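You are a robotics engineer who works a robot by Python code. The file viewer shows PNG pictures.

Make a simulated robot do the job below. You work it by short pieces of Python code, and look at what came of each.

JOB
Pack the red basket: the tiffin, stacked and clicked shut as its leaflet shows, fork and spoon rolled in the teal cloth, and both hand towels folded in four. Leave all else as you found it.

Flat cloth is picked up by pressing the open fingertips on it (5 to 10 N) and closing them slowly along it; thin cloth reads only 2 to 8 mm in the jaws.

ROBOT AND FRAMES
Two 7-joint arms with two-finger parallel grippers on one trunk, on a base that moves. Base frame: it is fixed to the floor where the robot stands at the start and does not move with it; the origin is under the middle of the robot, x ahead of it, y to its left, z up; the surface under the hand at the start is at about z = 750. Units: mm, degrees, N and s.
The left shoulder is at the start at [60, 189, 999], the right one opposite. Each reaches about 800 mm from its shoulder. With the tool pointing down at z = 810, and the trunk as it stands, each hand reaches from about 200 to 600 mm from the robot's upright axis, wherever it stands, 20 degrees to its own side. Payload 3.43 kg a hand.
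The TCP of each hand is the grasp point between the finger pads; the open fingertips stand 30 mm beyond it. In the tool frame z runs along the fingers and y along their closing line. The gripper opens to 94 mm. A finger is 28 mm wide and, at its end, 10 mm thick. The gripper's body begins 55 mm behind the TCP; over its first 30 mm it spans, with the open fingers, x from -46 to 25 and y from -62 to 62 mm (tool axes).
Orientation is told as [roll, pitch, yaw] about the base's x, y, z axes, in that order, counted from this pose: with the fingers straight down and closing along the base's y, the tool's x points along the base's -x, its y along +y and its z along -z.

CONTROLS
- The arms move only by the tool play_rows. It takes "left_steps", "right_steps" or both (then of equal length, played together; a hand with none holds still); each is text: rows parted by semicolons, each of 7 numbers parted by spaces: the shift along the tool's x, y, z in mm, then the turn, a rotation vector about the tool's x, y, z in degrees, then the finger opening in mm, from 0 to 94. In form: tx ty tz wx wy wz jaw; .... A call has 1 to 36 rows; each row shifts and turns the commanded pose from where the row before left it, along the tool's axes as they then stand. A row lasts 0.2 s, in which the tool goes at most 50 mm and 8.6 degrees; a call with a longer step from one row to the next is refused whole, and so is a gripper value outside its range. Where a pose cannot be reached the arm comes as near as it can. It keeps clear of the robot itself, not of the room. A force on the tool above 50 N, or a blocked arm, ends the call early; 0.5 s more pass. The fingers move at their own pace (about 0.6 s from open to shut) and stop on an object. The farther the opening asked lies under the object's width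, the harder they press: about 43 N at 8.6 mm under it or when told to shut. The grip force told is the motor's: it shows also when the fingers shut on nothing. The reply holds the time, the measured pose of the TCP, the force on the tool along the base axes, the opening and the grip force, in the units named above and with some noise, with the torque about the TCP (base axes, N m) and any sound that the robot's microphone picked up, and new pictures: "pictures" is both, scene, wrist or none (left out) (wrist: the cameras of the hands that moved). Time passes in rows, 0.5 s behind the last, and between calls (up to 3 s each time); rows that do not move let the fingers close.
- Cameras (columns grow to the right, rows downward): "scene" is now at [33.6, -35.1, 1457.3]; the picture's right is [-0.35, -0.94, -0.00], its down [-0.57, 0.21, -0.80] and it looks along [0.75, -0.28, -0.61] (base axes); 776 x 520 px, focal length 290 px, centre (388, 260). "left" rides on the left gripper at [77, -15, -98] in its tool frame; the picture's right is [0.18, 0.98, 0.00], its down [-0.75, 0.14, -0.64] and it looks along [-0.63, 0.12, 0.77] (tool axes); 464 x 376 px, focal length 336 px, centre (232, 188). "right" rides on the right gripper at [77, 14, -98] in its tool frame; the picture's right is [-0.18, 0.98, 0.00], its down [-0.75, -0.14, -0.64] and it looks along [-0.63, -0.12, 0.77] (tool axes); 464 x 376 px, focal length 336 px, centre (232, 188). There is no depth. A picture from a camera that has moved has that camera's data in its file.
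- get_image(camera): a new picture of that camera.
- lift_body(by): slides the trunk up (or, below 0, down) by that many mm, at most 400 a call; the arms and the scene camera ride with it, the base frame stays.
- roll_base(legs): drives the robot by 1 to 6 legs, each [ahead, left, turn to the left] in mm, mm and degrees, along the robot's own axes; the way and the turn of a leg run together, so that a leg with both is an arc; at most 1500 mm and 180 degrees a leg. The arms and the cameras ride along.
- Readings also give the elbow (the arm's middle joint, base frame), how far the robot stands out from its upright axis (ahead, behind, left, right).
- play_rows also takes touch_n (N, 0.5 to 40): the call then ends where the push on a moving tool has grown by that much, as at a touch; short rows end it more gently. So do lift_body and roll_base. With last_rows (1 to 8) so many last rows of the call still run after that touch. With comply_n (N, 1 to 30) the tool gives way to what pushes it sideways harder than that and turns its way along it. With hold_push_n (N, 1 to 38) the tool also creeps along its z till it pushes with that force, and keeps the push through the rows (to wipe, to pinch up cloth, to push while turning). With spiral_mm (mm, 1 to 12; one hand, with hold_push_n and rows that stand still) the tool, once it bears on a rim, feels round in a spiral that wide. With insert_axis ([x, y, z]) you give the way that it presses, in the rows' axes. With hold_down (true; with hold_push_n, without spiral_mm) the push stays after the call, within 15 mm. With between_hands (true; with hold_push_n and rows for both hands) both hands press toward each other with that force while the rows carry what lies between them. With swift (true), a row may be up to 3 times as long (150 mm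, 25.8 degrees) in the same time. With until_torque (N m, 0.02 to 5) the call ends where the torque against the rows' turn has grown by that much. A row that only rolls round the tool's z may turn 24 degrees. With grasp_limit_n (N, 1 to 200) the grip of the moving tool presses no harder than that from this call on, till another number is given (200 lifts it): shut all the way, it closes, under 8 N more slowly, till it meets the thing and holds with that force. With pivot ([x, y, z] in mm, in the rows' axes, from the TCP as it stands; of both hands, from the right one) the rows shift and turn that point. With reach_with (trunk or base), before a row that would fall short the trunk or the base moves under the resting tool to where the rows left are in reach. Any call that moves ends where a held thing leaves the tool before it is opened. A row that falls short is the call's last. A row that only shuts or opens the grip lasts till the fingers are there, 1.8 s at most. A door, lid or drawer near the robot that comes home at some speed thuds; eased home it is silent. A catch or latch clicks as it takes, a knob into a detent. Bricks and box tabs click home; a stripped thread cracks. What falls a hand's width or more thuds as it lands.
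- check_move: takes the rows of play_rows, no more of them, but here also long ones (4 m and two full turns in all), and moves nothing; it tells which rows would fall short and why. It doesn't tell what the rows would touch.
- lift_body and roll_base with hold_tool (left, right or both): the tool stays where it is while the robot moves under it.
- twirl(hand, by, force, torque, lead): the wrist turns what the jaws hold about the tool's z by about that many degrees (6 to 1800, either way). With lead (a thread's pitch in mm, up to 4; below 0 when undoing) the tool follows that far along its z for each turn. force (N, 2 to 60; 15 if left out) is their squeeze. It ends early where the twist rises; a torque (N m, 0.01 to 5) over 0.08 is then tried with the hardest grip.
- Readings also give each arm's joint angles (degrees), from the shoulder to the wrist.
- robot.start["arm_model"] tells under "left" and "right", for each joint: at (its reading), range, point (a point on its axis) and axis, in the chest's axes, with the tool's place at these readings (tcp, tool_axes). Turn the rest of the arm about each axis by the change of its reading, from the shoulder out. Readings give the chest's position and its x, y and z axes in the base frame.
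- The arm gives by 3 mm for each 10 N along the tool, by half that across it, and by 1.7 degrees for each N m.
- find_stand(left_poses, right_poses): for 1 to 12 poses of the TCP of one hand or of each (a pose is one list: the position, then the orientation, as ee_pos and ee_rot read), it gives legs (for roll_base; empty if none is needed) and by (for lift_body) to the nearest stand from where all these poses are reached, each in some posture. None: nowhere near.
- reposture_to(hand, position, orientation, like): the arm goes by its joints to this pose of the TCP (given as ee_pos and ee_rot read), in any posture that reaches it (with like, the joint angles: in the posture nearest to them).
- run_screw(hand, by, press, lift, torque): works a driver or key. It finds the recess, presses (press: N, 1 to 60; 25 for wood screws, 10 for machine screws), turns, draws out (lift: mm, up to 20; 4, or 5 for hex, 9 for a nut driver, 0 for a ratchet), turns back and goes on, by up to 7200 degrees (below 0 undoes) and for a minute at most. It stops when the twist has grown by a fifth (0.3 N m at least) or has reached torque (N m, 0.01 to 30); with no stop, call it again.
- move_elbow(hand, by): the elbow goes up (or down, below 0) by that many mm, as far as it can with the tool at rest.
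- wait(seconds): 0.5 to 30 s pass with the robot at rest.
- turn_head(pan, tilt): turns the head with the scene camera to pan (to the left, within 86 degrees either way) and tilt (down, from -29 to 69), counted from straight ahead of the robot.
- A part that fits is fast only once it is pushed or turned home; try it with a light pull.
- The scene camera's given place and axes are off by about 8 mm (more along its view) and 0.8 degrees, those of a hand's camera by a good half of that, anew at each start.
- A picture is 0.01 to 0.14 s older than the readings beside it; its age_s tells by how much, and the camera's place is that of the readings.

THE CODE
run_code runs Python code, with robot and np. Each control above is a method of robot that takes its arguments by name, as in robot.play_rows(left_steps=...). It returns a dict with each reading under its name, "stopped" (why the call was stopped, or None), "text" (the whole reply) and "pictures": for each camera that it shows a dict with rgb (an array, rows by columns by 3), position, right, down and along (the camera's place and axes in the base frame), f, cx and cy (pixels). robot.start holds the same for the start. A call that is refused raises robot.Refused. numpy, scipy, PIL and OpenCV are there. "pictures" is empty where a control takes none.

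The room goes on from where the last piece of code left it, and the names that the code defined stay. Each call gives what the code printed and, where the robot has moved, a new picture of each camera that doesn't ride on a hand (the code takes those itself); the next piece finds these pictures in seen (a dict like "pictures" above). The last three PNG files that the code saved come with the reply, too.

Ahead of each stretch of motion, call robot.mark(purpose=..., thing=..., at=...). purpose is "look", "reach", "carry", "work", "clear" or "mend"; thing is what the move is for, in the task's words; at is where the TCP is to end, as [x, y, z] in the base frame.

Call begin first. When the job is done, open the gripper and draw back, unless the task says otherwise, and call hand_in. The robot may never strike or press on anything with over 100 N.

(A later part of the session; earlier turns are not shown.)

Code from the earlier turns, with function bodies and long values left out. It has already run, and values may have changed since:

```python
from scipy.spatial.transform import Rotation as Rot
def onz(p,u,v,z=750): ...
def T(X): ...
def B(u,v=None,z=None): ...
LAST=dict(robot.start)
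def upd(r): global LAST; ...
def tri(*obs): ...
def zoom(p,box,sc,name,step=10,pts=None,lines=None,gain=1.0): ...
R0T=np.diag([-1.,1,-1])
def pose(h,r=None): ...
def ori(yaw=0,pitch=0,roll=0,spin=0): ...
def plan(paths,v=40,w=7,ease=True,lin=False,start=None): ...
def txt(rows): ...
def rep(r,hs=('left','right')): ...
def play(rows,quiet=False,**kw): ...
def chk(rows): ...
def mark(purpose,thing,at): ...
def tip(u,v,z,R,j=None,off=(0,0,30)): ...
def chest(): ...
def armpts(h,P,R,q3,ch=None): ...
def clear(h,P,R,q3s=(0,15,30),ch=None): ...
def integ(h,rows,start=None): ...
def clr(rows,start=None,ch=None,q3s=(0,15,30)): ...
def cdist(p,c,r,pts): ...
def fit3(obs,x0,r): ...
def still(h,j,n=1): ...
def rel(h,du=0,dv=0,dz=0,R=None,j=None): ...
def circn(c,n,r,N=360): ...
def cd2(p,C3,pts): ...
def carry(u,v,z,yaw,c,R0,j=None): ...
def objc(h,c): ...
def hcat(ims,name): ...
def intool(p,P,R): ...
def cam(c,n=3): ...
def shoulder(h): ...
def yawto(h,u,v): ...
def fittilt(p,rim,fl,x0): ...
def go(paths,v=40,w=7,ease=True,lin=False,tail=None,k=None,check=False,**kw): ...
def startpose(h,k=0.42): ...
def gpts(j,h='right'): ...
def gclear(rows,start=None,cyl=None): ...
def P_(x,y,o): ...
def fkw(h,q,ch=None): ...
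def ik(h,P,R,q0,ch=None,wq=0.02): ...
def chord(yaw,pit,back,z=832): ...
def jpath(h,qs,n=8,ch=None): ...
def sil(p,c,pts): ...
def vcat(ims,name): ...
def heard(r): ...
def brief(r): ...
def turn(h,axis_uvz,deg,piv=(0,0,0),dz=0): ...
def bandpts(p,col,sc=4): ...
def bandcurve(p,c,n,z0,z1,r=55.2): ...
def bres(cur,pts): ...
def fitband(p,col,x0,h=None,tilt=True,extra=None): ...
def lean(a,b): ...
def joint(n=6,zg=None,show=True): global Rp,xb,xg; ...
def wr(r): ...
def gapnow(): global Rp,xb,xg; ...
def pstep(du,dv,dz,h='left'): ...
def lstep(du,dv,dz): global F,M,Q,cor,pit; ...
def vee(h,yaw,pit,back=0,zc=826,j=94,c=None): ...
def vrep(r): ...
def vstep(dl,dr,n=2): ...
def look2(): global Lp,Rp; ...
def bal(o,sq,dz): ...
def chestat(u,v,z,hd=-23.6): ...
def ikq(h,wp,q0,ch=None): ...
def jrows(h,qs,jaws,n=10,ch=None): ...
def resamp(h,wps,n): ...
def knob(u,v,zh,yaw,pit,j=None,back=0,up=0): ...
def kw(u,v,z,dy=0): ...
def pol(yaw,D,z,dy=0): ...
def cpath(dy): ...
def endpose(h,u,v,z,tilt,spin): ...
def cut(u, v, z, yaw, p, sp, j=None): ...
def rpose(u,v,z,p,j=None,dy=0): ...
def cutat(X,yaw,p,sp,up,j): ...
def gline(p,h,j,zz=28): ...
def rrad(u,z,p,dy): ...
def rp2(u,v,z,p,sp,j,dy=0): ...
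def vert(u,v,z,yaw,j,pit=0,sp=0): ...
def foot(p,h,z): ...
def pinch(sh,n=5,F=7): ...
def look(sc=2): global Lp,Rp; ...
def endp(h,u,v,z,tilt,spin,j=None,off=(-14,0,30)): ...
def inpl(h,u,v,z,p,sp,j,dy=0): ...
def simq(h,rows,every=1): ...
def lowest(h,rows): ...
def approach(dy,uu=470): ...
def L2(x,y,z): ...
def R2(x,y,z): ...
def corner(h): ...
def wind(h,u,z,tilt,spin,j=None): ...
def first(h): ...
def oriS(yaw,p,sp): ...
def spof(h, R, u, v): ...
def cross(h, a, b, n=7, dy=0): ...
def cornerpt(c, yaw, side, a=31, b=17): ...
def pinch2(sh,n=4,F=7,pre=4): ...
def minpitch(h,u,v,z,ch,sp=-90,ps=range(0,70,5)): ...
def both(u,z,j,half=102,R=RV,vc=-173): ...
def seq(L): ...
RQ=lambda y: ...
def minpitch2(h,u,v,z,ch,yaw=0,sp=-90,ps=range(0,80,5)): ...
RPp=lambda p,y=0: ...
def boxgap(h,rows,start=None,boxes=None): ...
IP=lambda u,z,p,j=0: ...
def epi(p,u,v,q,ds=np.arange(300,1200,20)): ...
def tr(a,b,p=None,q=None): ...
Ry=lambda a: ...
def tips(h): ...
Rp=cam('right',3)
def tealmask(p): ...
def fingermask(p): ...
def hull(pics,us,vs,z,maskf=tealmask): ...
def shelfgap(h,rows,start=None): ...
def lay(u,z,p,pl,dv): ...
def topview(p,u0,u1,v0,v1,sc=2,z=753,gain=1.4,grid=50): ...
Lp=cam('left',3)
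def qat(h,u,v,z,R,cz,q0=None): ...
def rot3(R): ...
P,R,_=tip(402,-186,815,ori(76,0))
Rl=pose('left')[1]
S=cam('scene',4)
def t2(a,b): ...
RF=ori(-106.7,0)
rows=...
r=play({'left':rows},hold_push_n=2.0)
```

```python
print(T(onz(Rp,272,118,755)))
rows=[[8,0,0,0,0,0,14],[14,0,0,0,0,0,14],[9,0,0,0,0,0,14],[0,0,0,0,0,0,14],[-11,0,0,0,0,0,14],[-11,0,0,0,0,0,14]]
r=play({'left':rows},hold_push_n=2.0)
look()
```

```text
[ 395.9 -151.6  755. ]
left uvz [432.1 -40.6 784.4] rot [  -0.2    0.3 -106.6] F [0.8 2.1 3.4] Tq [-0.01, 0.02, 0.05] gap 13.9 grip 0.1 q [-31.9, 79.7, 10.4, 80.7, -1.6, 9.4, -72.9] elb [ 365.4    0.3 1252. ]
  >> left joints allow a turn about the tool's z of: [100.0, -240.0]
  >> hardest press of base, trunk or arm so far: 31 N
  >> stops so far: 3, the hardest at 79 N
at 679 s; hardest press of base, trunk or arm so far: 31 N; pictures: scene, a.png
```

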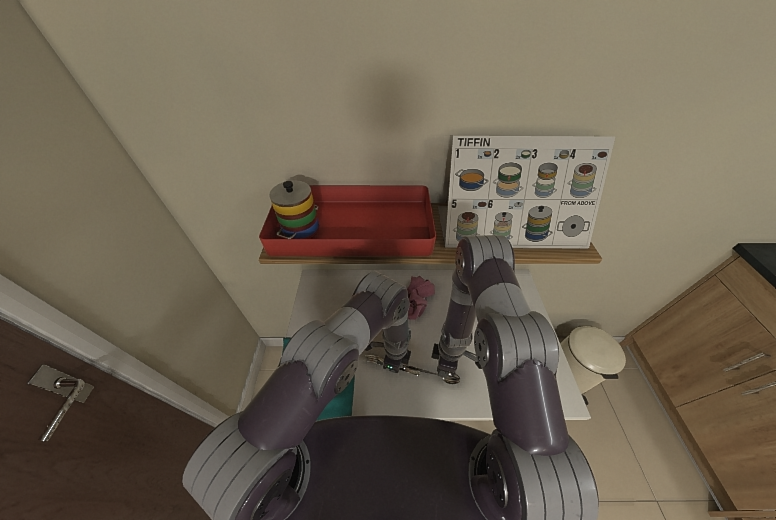

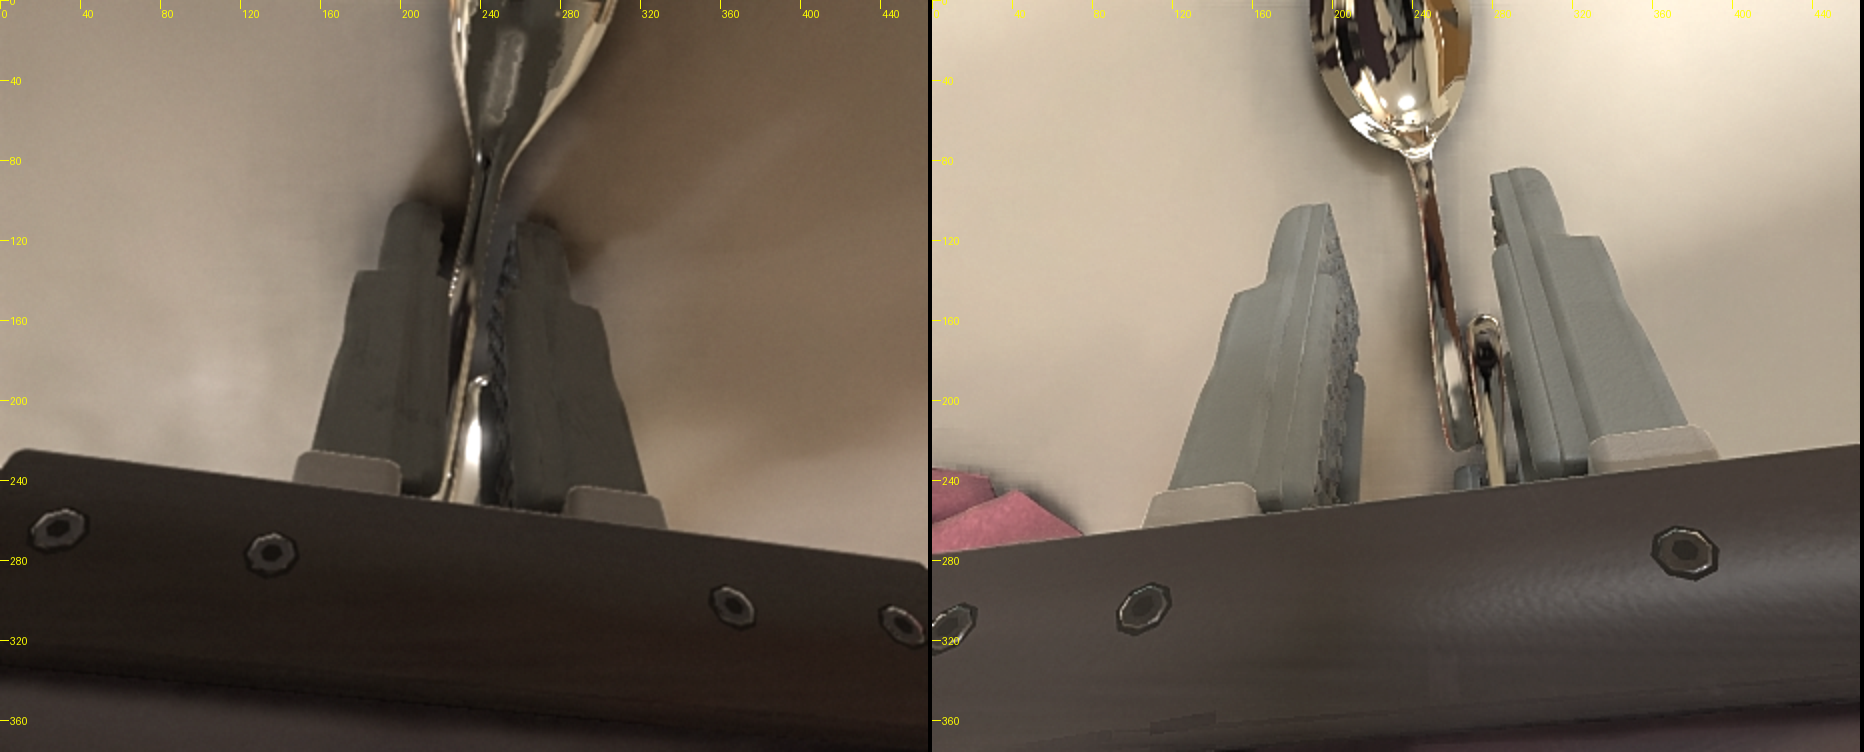

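```python
e=T(onz(Rp,276,157,755));g=tips('left');print(e,g,np.linalg.norm((e-g)[:2]))
r=play({'left':[[0,0,0,0,0,0,14],[0,0,0,0,0,0,0],[0,0,0,0,0,0,0]]},hold_push_n=2.5);brief(r)
mark('carry','fork',(455,215,790))
RSp=ori(75.5,0);RF2=ori(-85,0)
wp={'left':[tip(432,-38,775,RF,0),tip(438,20,812,ori(-102,0),0),tip(450,150,815,ori(-90,0),0),tip(455,215,800,RF2,0)],
    'right':[tip(402,-185,815,RSp,28),tip(404,-178,812,RSp,26),tip(411,-145,795,RSp,24),tip(414,-134,778,RSp,24)]}
r=go(wp,v=26,w=6,k=1,check=True);brief(r)
S=cam('scene',4);look()
topview(S,230,620,-280,380,2).save('b.png')
```

```text
[ 403.1 -123.2  755. ] [432.  -40.4 754.4] 87.72945824868056
left uvz [431.8 -41.5 784.3] rot [  -0.2    0.2 -106.6] F [-0.2 -0.3  3.4] Tq [-0.03, 0.03, 0.01] gap 6.6 grip 43.6 q [-31.9, 79.8, 10.4, 80.6, -0.8, 9.4, -73.7] elb [ 364.9   -1.1 1251.8]
  >> left_mean force: [0.29, 0.36, 1.92]
  >> right_mean force: [-0.24, 0.05, 0.16]
  >> left joints allow a turn about the tool's z of: [100.0, -240.0]
  >> hardest press of base, trunk or arm so far: 31 N
  >> stops so far: 3, the hardest at 79 N
  left [431.8 -41.5 784.3] F [0.1 0.4 1.9] Tq [-0.03, 0.03, 0.01] gap 6.6 |  right [ 401.6 -187.3  845.1] F [-0.2 -0.1  0.2] Tq [0.0, -0.03, -0.01] gap 30.4 |[] 
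left clear min 98 at row 12 of 13, end 98; wrist dist max 468
right clear min 121 at row 12 of 13, end 121; wrist dist max 407
left uvz [455.8 214.9 829.4] rot [ -0.2  -0.2 -85. ] F [ 0.4 -0.2 -0.5] Tq [-0.01, 0.05, 0.0] gap 6.6 grip 43.2 q [7.9, 67.6, 15.6, 93.4, 3.1, 3.5, -95.8] elb [ 404.1  208.2 1303.8]
right uvz [ 413.9 -132.9  808.5] rot [-0.2  0.  75.7] F [-0.3 -0.  -0.1] Tq [-0.0, -0.04, 0.0] gap 24.4 grip 0.0 q [-14.1, 73.6, 9.8, 101.8, 1.1, -5.5, -62.9] elb [ 401.8 -135.5 1287. ]
  >> left joints allow a turn about the tool's z of: [80.0, -270.0]
  >> right joints allow a turn about the tool's z of: [360.0, -110.0]
  >> hardest press of base, trunk or arm so far: 31 N
  >> stops so far: 3, the hardest at 79 N
  left [455.8 214.9 829.4] F [ 0.4 -0.2 -0.5] Tq [-0.01, 0.05, 0.0] gap 6.6 |  right [ 413.9 -132.9  808.5] F [-0.3 -0.  -0.1] Tq [-0.0, -0.04, 0.0] gap 24.4 |[]
at 684 s; hardest press of base, trunk or arm so far: 31 N; pictures: scene, a.png, b.png
```

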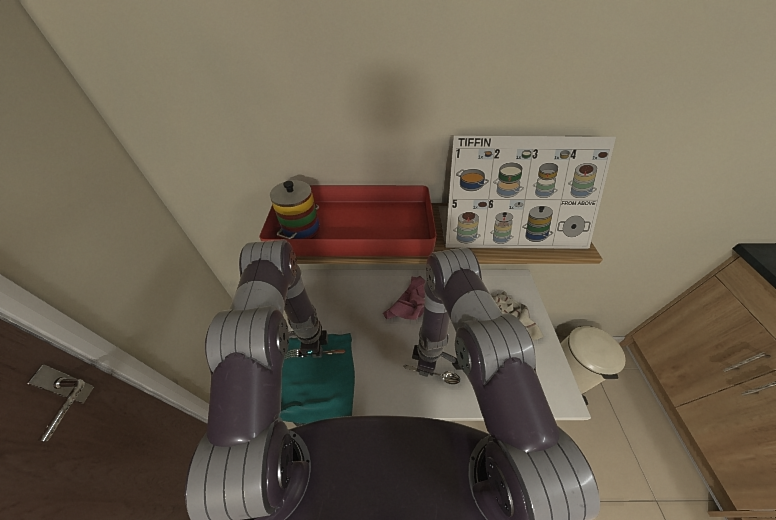

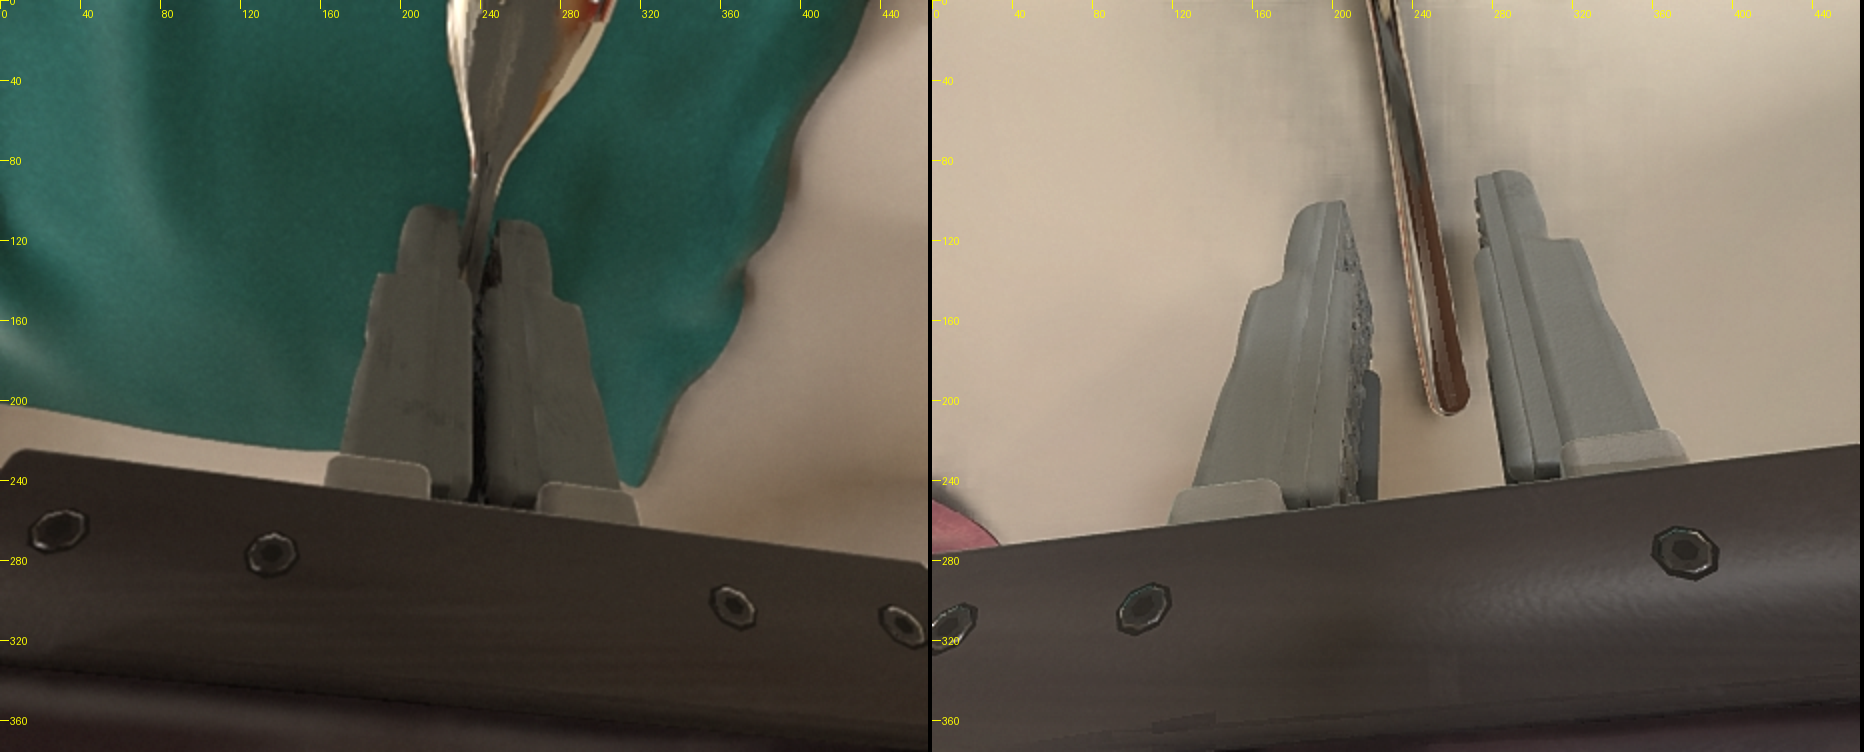

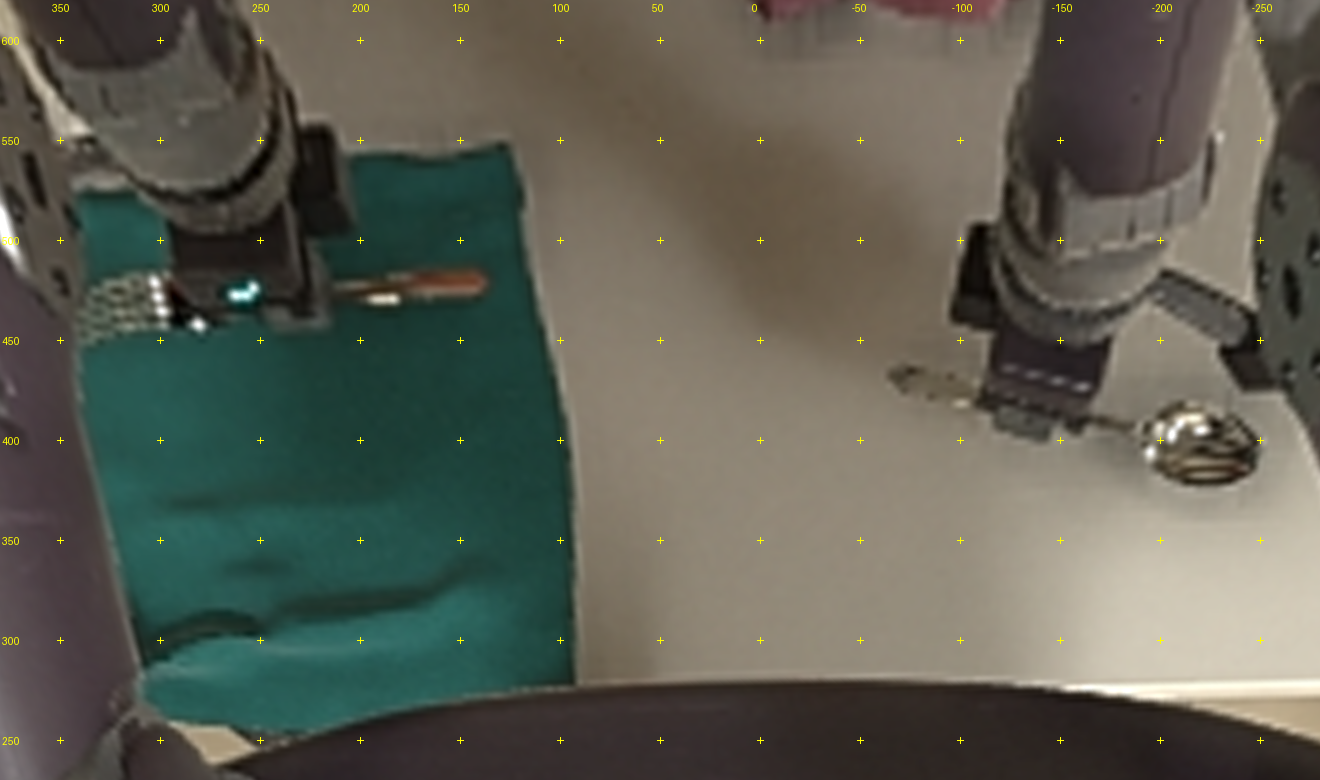

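```python
for px in [(318,243),(338,192),(371,160),(374,128),(392,100),(398,55),(424,2)]: print('far edge',px,T(onz(Lp,*px,758)))
for px in [(2,202),(80,217),(165,226)]: print('right edge',px,T(onz(Lp,*px,757)))
for px in [(258,207),(245,130),(233,60),(224,2)]: print('spoon',px,T(onz(Rp,*px,757)))
for px in [(258,207),(245,130)]: print('spoon',px,T(onz(Rp,*px,753)))
```

```text
far edge (318, 243) [549.3 116.9 758. ]
far edge (338, 192) [540.  167.8 758. ]
far edge (371, 160) [547.2 196.9 758. ]
far edge (374, 128) [537.1 217.2 758. ]
far edge (392, 100) [537.3 235.  758. ]
far edge (398, 55) [526.7 256.6 758. ]
far edge (424, 2) [524.4 280.1 758. ]
right edge (2, 202) [321.9  93.9 757. ]
right edge (80, 217) [374.   93.8 757. ]
right edge (165, 226) [434.3 101.7 757. ]
spoon (258, 207) [432.9 -66.6 757. ]
spoon (245, 130) [ 419.2 -117.7  757. ]
spoon (233, 60) [ 410.4 -151.2  757. ]
spoon (224, 2) [ 404.3 -172.7  757. ]
spoon (258, 207) [434.1 -63.  753. ]
spoon (245, 130) [ 420.1 -115.5  753. ]
at 684 s; hardest press of base, trunk or arm so far: 31 N; pictures: none, as the robot has not moved
```

```python
mark('reach','spoon',(415,-133,783))
r=go({'right':[tip(415,-133,757,RSp,22)],'left':[tip(456,215,764,RF2,0)]},v=16,quiet=True)
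r=play({'right':[[0,0,0,0,0,0,22]]*3+[[0,0,0,0,0,0,0]]*3},hold_push_n=2.5);brief(r)
mark('carry','spoon',(430,-120,850))
r=go({'right':[tip(416,-133,775,RSp,0),tip(428,-120,815,ori(82,0),0)]},v=20,k=1,quiet=True)
mark('carry','fork and teal cloth',(481,100,786))
Rl=pose('left')[1]
d=Rl.T@B(25,-115,0);d[2]=0
ws=np.array([0.5,1,1,1,1,1,1,0.5]);ws/=ws.sum()
rows=[[0,0,0,0,0,0,0]]*3+[list(d*w_)+[0,0,0,0] for w_ in ws]
r=play({'left':rows},hold_push_n=4);brief(r)
S=cam('scene',4);look()
topview(S,230,660,-200,380,2).save('b.png')
```

```text
right uvz [ 414.8 -132.6  784.8] rot [ 0.4  0.2 75.2] F [-0.4 -0.1  2.8] Tq [0.07, -0.04, -0.02] gap 8.2 grip 43.5 q [-14.0, 78.0, 9.7, 97.3, 0.2, -4.6, -61.6] elb [ 403.  -135.7 1263. ]
  >> left_mean force: [0.51, -0.3, -0.34]
  >> right_mean force: [-0.28, -0.08, 1.37]
  >> right joints allow a turn about the tool's z of: [230.0, -270.0]
  >> hardest press of base, trunk or arm so far: 31 N
  >> stops so far: 3, the hardest at 79 N
  left [456.2 214.8 793.2] F [ 0.6 -0.1 -0.3] Tq [-0.02, 0.09, 0.01] gap 6.6 |  right [ 414.8 -132.6  784.8] F [-0.2 -0.2  1.4] Tq [0.07, -0.04, -0.02] gap 8.2 |[] 
left uvz [480.7  99.4 785.2] rot [  0.3   0.1 -85. ] F [0.5 1.4 4.2] Tq [-0.02, 0.07, 0.0] gap 6.6 grip 42.8 q [-10.0, 77.2, 14.6, 79.8, -1.1, 8.0, -73.9] elb [ 406.2  111.8 1254.1]
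  >> left joints allow a turn about the tool's z of: [100.0, -240.0]
  >> hardest press of base, trunk or arm so far: 31 N
  >> stops so far: 3, the hardest at 79 N
  left [480.7  99.4 785.2] F [0.5 1.4 4.2] Tq [-0.02, 0.07, 0.0] gap 6.6 |  right [ 428.3 -120.6  844.2] F [-0.4  0.  -0.4] Tq [0.0, -0.05, -0.01] gap 8.2 |[]
at 692 s; hardest press of base, trunk or arm so far: 31 N; pictures: scene, a.png, b.png
```

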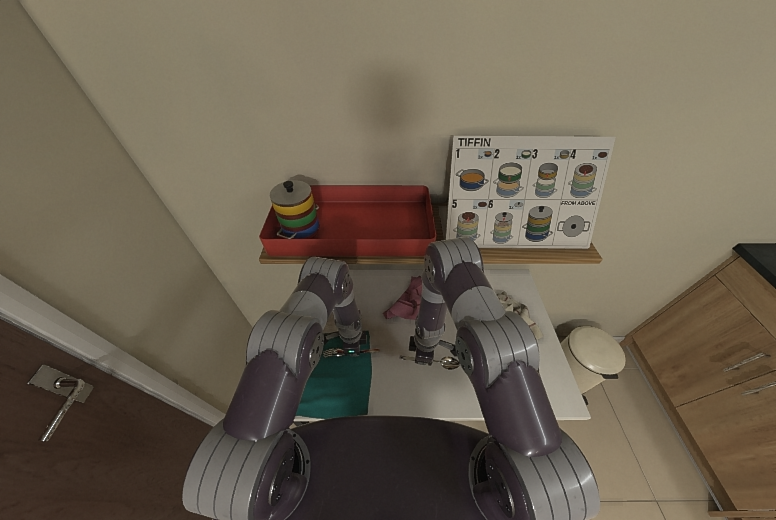

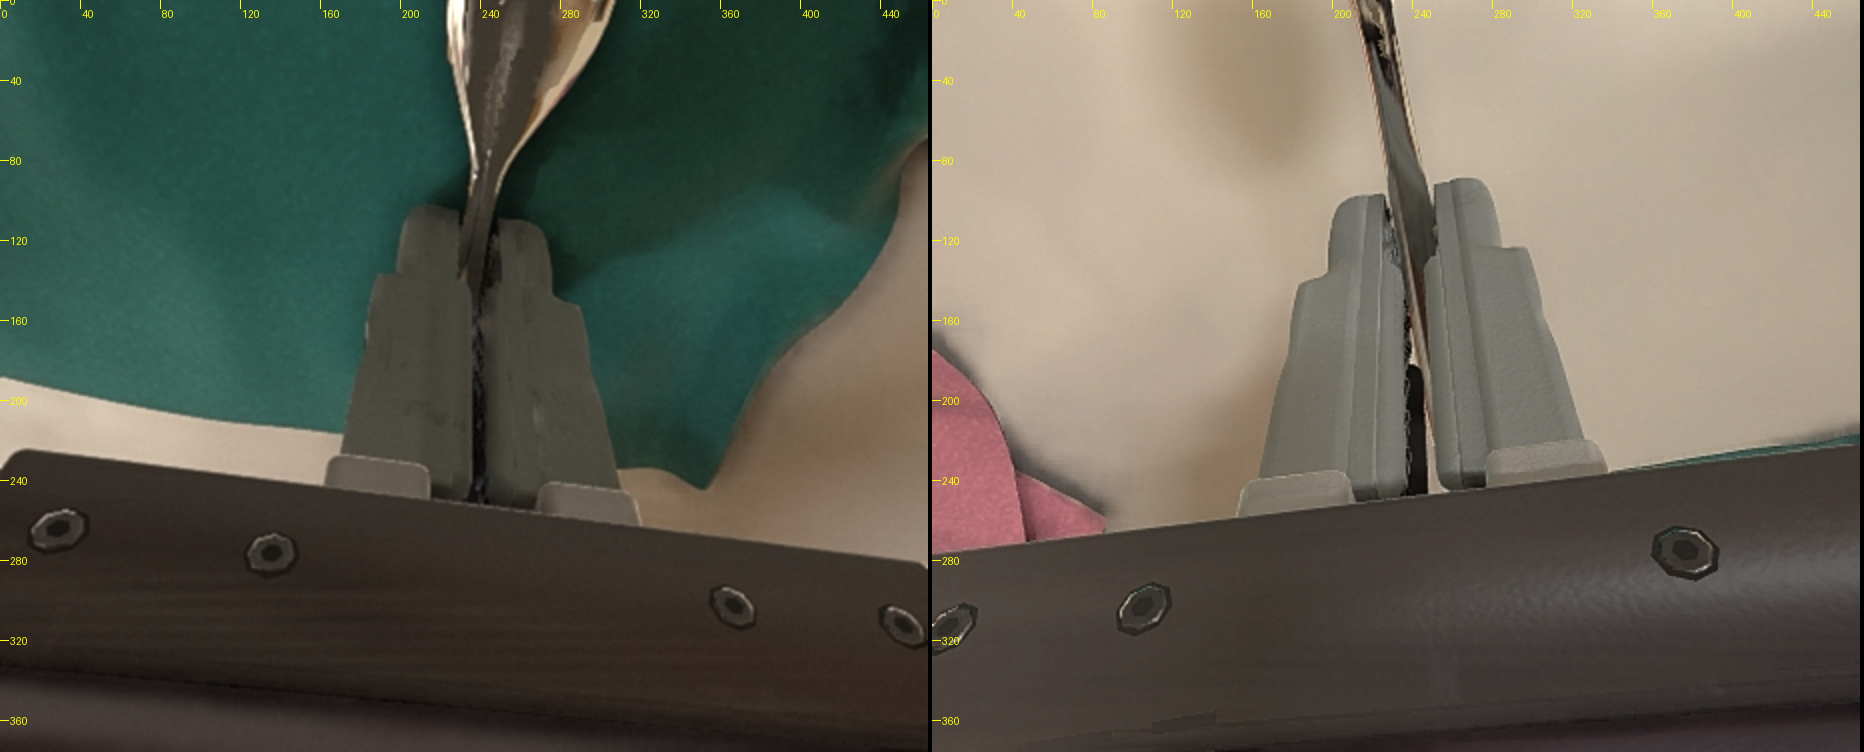

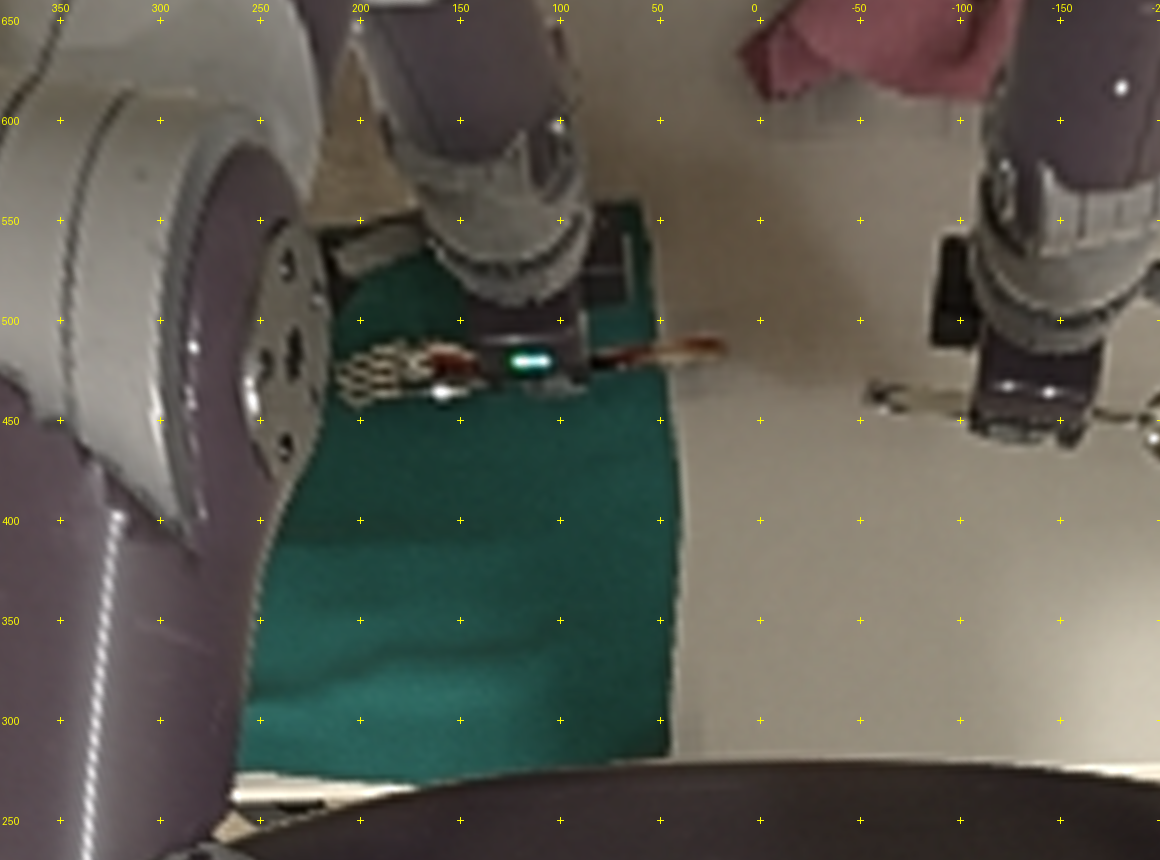

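```python
for px in [(353,245),(370,212),(390,175),(430,140),(448,115),(452,85)]: print('far edge',px,T(onz(Lp,*px,758)))
for px in [(2,188),(80,207),(170,216),(320,233)]: print('right edge',px,T(onz(Lp,*px,757)))
for cz in (1200,1160,1120):
    print(cz,qat('right',452,193,755,ori(92,0),cz),qat('right',545,75,755,ori(3,10),cz),qat('right',590,75,755,ori(3,15),cz),qat('right',285,65,755,ori(0,0),cz))
```

```text
far edge (353, 245) [564.5  50.2 758. ]
far edge (370, 212) [560.2  76.  758. ]
far edge (390, 175) [556.5 100.1 758. ]
far edge (430, 140) [562.4 121.8 758. ]
far edge (448, 115) [561.9 134.1 758. ]
far edge (452, 85) [554.8 145.4 758. ]
right edge (2, 188) [378.4  40.6 757. ]
right edge (80, 207) [415.2  37.7 757. ]
right edge (170, 216) [461.   43.9 757. ]
right edge (320, 233) [542.9  53.3 757. ]
1200 ([-49, 97, -9, 44, 0, 47, -43], 0.0) ([-35, 86, -3, 63, -12, 25, 43], 0.0) ([-33, 92, -5, 54, -16, 27, 44], 0.0) ([-56, 60, 24, 96, 28, 0, 28], 0.0)
1160 ([-49, 89, -8, 53, 0, 46, -43], 0.0) ([-35, 79, -2, 69, -12, 26, 42], 0.0) ([-33, 84, -4, 61, -17, 27, 44], 0.0) ([-56, 60, 10, 110, 28, 0, 28], 0.0)
1120 ([-49, 82, -7, 59, 0, 46, -43], 0.0) ([-35, 73, -2, 74, -11, 27, 42], 0.0) ([-33, 77, -4, 66, -16, 28, 44], 0.0) ([-56, 53, 10, 114, 1, 3, 54], 0.0)
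at 692 s; hardest press of base, trunk or arm so far: 31 N; pictures: none, as the robot has not moved
```

```python
RF2=ori(-84,0)
mark('carry','fork',(473,156,786))
r=go({'left':[tip(480,104,768,RF2,0),tip(474,150,768,RF2,0),tip(473,156,757.5,RF2,0)]},v=16,k=1,quiet=True)
r=play({'left':[[0,0,0,0,0,0,12],[0,0,0,0,0,0,18]]},quiet=True)
mark('clear','fork',(520,265,850))
r=go({'left':[tip(473,156,785,RF2,20),tip(495,215,830,ori(-45,2),26),tip(520,268,820,ori(5,5),30)]},v=30,w=8,check=True)
S=cam('scene',4)
mark('carry','spoon',(452,193,790))
r=upd(robot.lift_body(by=-80,hold_tool='both'));brief(r);print(LAST['chest position'])
topview(S,230,660,-100,380,2).save('b.png')
S=cam('scene',4);look()
```

```text
left clear min 56 at row 13 of 14, end 56; wrist dist max 459
left uvz [517.  267.9 849.1] rot [ 0.1 -5.1  5. ] F [ 0.3 -0.3  0.1] Tq [0.04, 0.04, 0.02] gap 28.4 grip 0.1 q [14.0, 68.9, 11.2, 85.7, 4.2, 8.9, -13.0] elb [ 399.9  241.4 1309. ]
  >> left joints allow a turn about the tool's z of: [160.0, -190.0]
  >> hardest press of base, trunk or arm so far: 31 N
  >> stops so far: 3, the hardest at 79 N
  left [517.5 267.7 850. ] F [ 0.5 -0.1  0.1] Tq [-0.0, 0.08, 0.01] gap 28.4 |  right [ 428.2 -120.   844.4] F [-0.2  0.2 -0.2] Tq [-0.01, -0.02, 0.0] gap 8.2 |[] 
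[28.7, -35.4, 1190.0]
at 702 s; hardest press of base, trunk or arm so far: 31 N; pictures: scene, b.png, a.png
```

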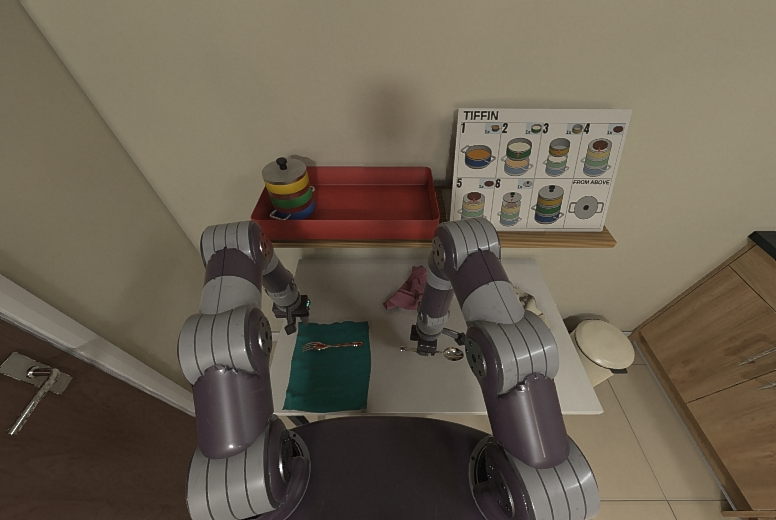

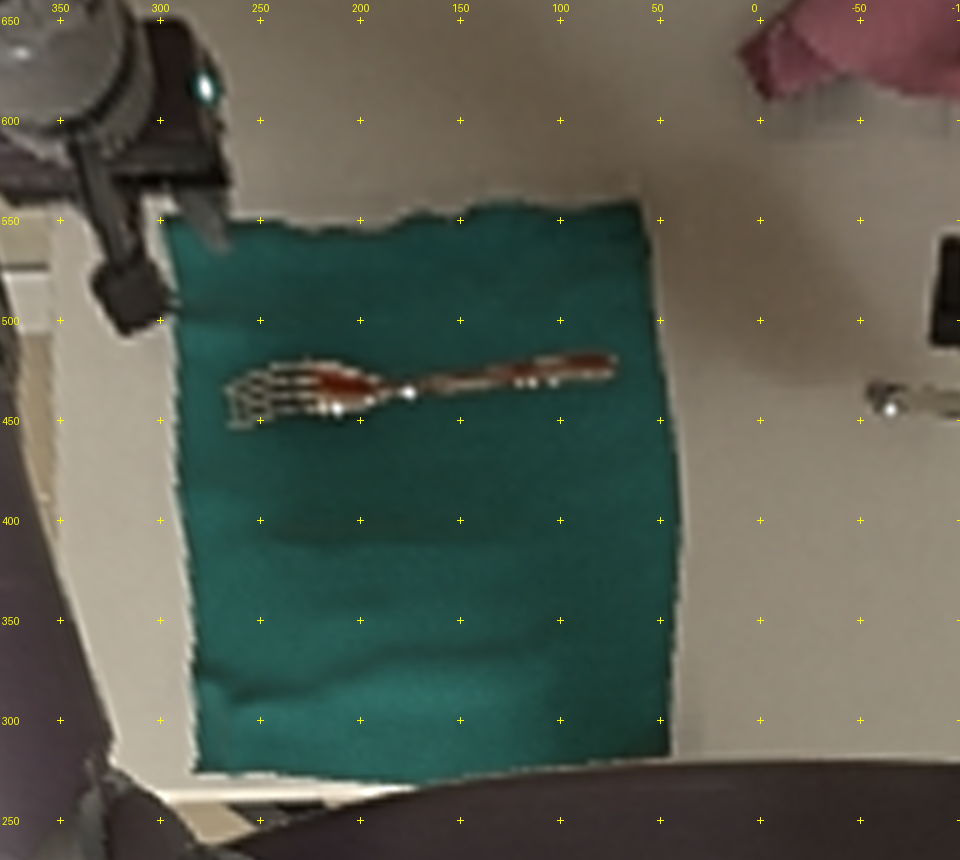

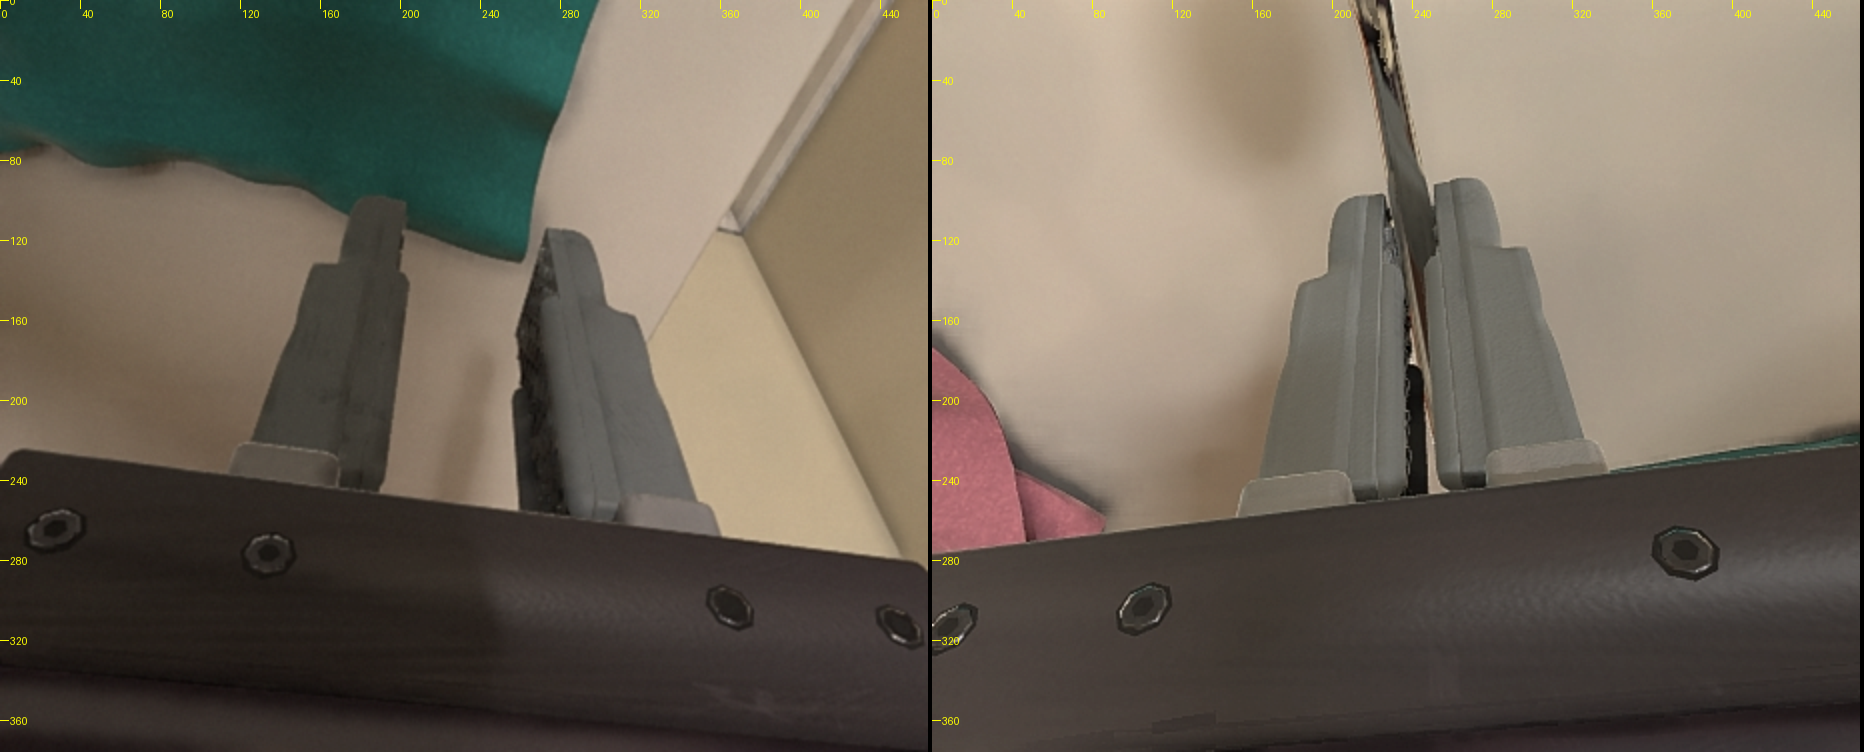

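```python
RS2=ori(93.5,0)
wp={'right':[tip(438,0,815,ori(88,0),0),tip(443,150,805,RS2,0),tip(443,191,785,RS2,0)],
    'left':[tip(518,320,822,ori(12,5),30),tip(515,365,825,ori(20,5),30),tip(515,368,825,ori(20,5),30)]}
r=go(wp,v=28,w=6,check=True);brief(r)
S=cam('scene',4);look()
topview(S,330,600,0,330,3).save('b.png')
```

```text
right clear min 114 at row 8 of 13, end 120; wrist dist max 554
left clear min 56 at row 0 of 13, end 59; wrist dist max 459
right uvz [442.5 191.3 814.1] rot [ 0.  -0.1 93.5] F [-0.3  0.1 -0.2] Tq [-0.01, -0.03, -0.01] gap 8.2 grip 43.3 q [-49.5, 84.2, -4.0, 57.8, 0.1, 41.8, -44.3] elb [ 305.7   32.1 1198.9]
left uvz [512.4 367.8 854. ] rot [-0.2 -5.  19.9] F [ 0.6 -0.4  0.2] Tq [0.04, 0.08, 0.02] gap 28.4 grip 0.0 q [26.2, 57.6, 14.2, 83.6, 2.1, 19.6, -8.1] elb [ 363.9  296.4 1292. ]
  >> left joints allow a turn about the tool's z of: [160.0, -180.0]
  >> right joints allow a turn about the tool's z of: [210.0, -120.0]
  >> hardest press of base, trunk or arm so far: 31 N
  >> stops so far: 3, the hardest at 79 N
  left [512.4 367.8 854. ] F [ 0.6 -0.4  0.2] Tq [0.04, 0.08, 0.02] gap 28.4 |  right [442.5 191.3 814.1] F [-0.3  0.1 -0.2] Tq [-0.01, -0.03, -0.01] gap 8.2 |[]
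at 705 s; hardest press of base, trunk or arm so far: 31 N; pictures: scene, a.png, b.png
```

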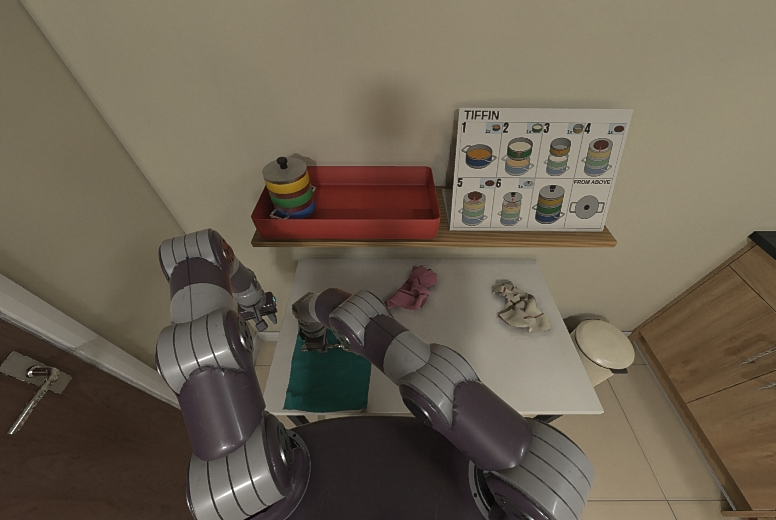

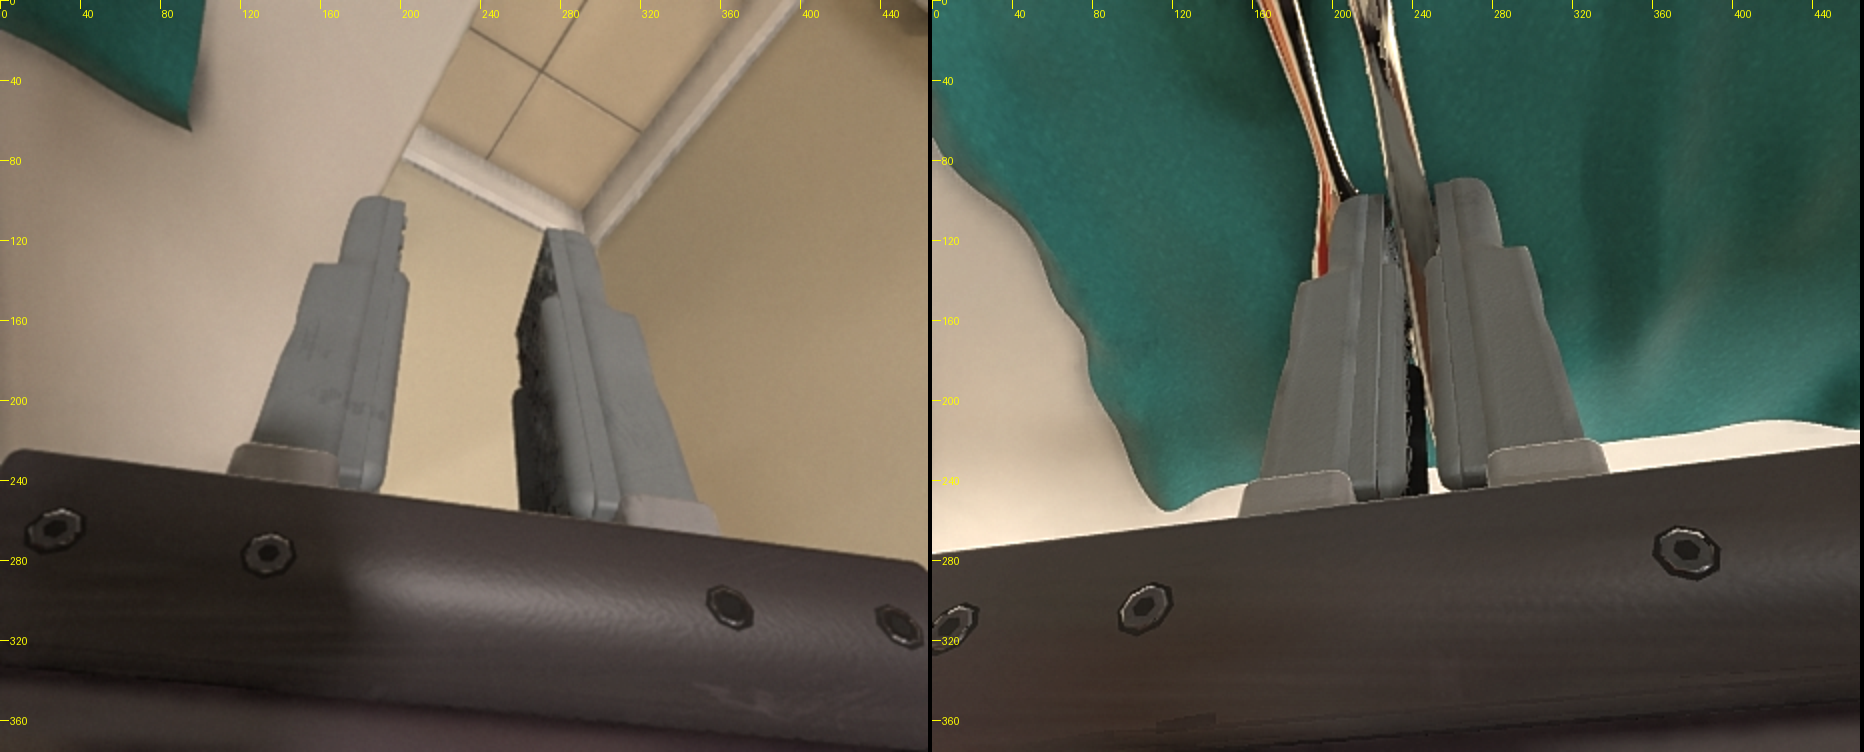

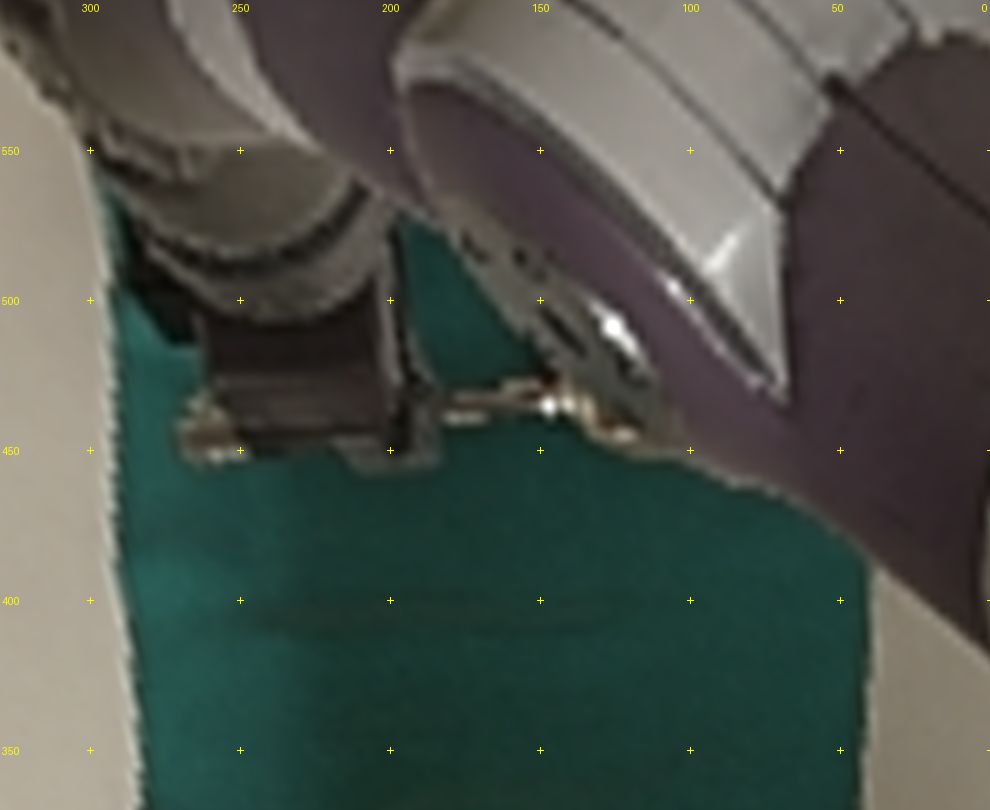

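```python
for px,z in [((172,2),765),((190,50),764),((199,80),760),((190,135),758)]: print('fork',px,T(onz(Rp,*px,z)))
for px in [(118,256),(78,170),(40,108),(2,72)]: print('far edge',px,T(onz(Rp,*px,756)))
for px in [(150,240),(340,219),(420,210)]: print('left edge',px,T(onz(Rp,*px,756)))
print('D by left',T(onz(Lp,95,65,758)))
print('spoon',T(onz(Rp,219,2,786)),T(onz(Rp,238,92,788)))
```

```text
fork (172, 2) [465.  147.7 765. ]
fork (190, 50) [461.9 166.1 764. ]
fork (199, 80) [461.2 180.8 760. ]
fork (190, 135) [471.4 209.8 758. ]
far edge (118, 256) [543.  303.1 756. ]
far edge (78, 170) [539.3 225.9 756. ]
far edge (40, 108) [542. 187. 756.]
far edge (2, 72) [550.5 167.9 756. ]
left edge (150, 240) [515.5 289.  756. ]
left edge (340, 219) [389.  283.6 756. ]
left edge (420, 210) [340.1 281.3 756. ]
D by left [556.1 298.1 758. ]
spoon [446.1 145.7 786. ] [443.3 175.9 788. ]
at 705 s; hardest press of base, trunk or arm so far: 31 N; pictures: none, as the robot has not moved
```

```python
r=go({'right':[tip(437,190,772,RS2,0),tip(437,190,758.5,RS2,0)]},v=6,touch_n=2.5);brief(r)
r=play({'right':[[0,0,0,0,0,0,13],[0,0,0,0,0,0,16]]},quiet=True)
mark('clear','spoon',(530,72,840))
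wp={'right':[tip(437,190,790,RS2,18),tip(470,140,825,ori(55,3),26),tip(522,74,815,ori(4,10),30)],
    'left':[tip(515,368,825,ori(20,5),30),tip(518,345,825,ori(14,7),30),tip(520,275,815,ori(2,10),30)]}
r=go(wp,v=30,w=8,check=True);brief(r)
S=cam('scene',4);look()
topview(S,250,620,0,330,2.6).save('b.png')
```

```text
right uvz [437.5 189.9 791.1] rot [ 0.1  0.  93.5] F [-0.2  0.1 -0.1] Tq [-0.01, -0.03, 0.0] gap 8.2 grip 42.6 q [-49.8, 87.2, -3.5, 55.5, 0.1, 40.6, -43.9] elb [ 304.    33.5 1179.9]
  >> right joints allow a turn about the tool's z of: [210.0, -130.0]
  >> hardest press of base, trunk or arm so far: 31 N
  >> stops so far: 3, the hardest at 79 N
  >> stopped in row 6 (right hand): the force on the tool changed by as much as was asked; the commanded pose now lies on the row's line, as far along as the tool got
STOPPED stopped in row 6 (right hand): the force on the tool changed by as much as was asked; the commanded pose now lies on the row's line, as far along as the tool got
  left [512.4 367.8 853.9] F [ 0.6 -0.3  0.2] Tq [0.02, 0.1, 0.01] gap 28.4 |  right [437.5 189.9 791.1] F [-0.2  0.1 -0.1] Tq [-0.01, -0.03, 0.0] gap 8.2 |[] stopped in row 6 (right hand): the force on the tool changed by as much as was asked; the commanded pose now lies on the row's line, as far along as the tool got
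right clear min 75 at row 13 of 14, end 75; wrist dist max 552
left clear min 59 at row 0 of 14, end 77; wrist dist max 459
right uvz [516.8  73.1 845.3] rot [  0.1 -10.1   4.1] F [-0.3  0.3  0.2] Tq [-0.05, -0.02, -0.01] gap 29.0 grip 0.1 q [-36.4, 66.7, 6.4, 76.9, -14.4, 21.8, 45.2] elb [ 345.6  -29.  1266. ]
left uvz [515.  274.1 845.2] rot [  0.  -10.2   1.8] F [ 0.3 -0.2  0.3] Tq [0.01, 0.04, 0.02] gap 28.4 grip 0.1 q [15.7, 49.9, 25.4, 88.6, 21.2, 6.5, -34.6] elb [ 371.7  243.3 1299. ]
  >> left joints allow a turn about the tool's z of: [150.0, -220.0]
  >> right joints allow a turn about the tool's z of: [120.0, -210.0]
  >> hardest press of base, trunk or arm so far: 31 N
  >> stops so far: 3, the hardest at 79 N
  left [515.  274.1 845.2] F [ 0.3 -0.2  0.3] Tq [0.01, 0.04, 0.02] gap 28.4 |  right [516.8  73.1 845.3] F [-0.3  0.3  0.2] Tq [-0.05, -0.02, -0.01] gap 29.0 |[]
at 711 s; hardest press of base, trunk or arm so far: 31 N; pictures: scene, a.png, b.png
```

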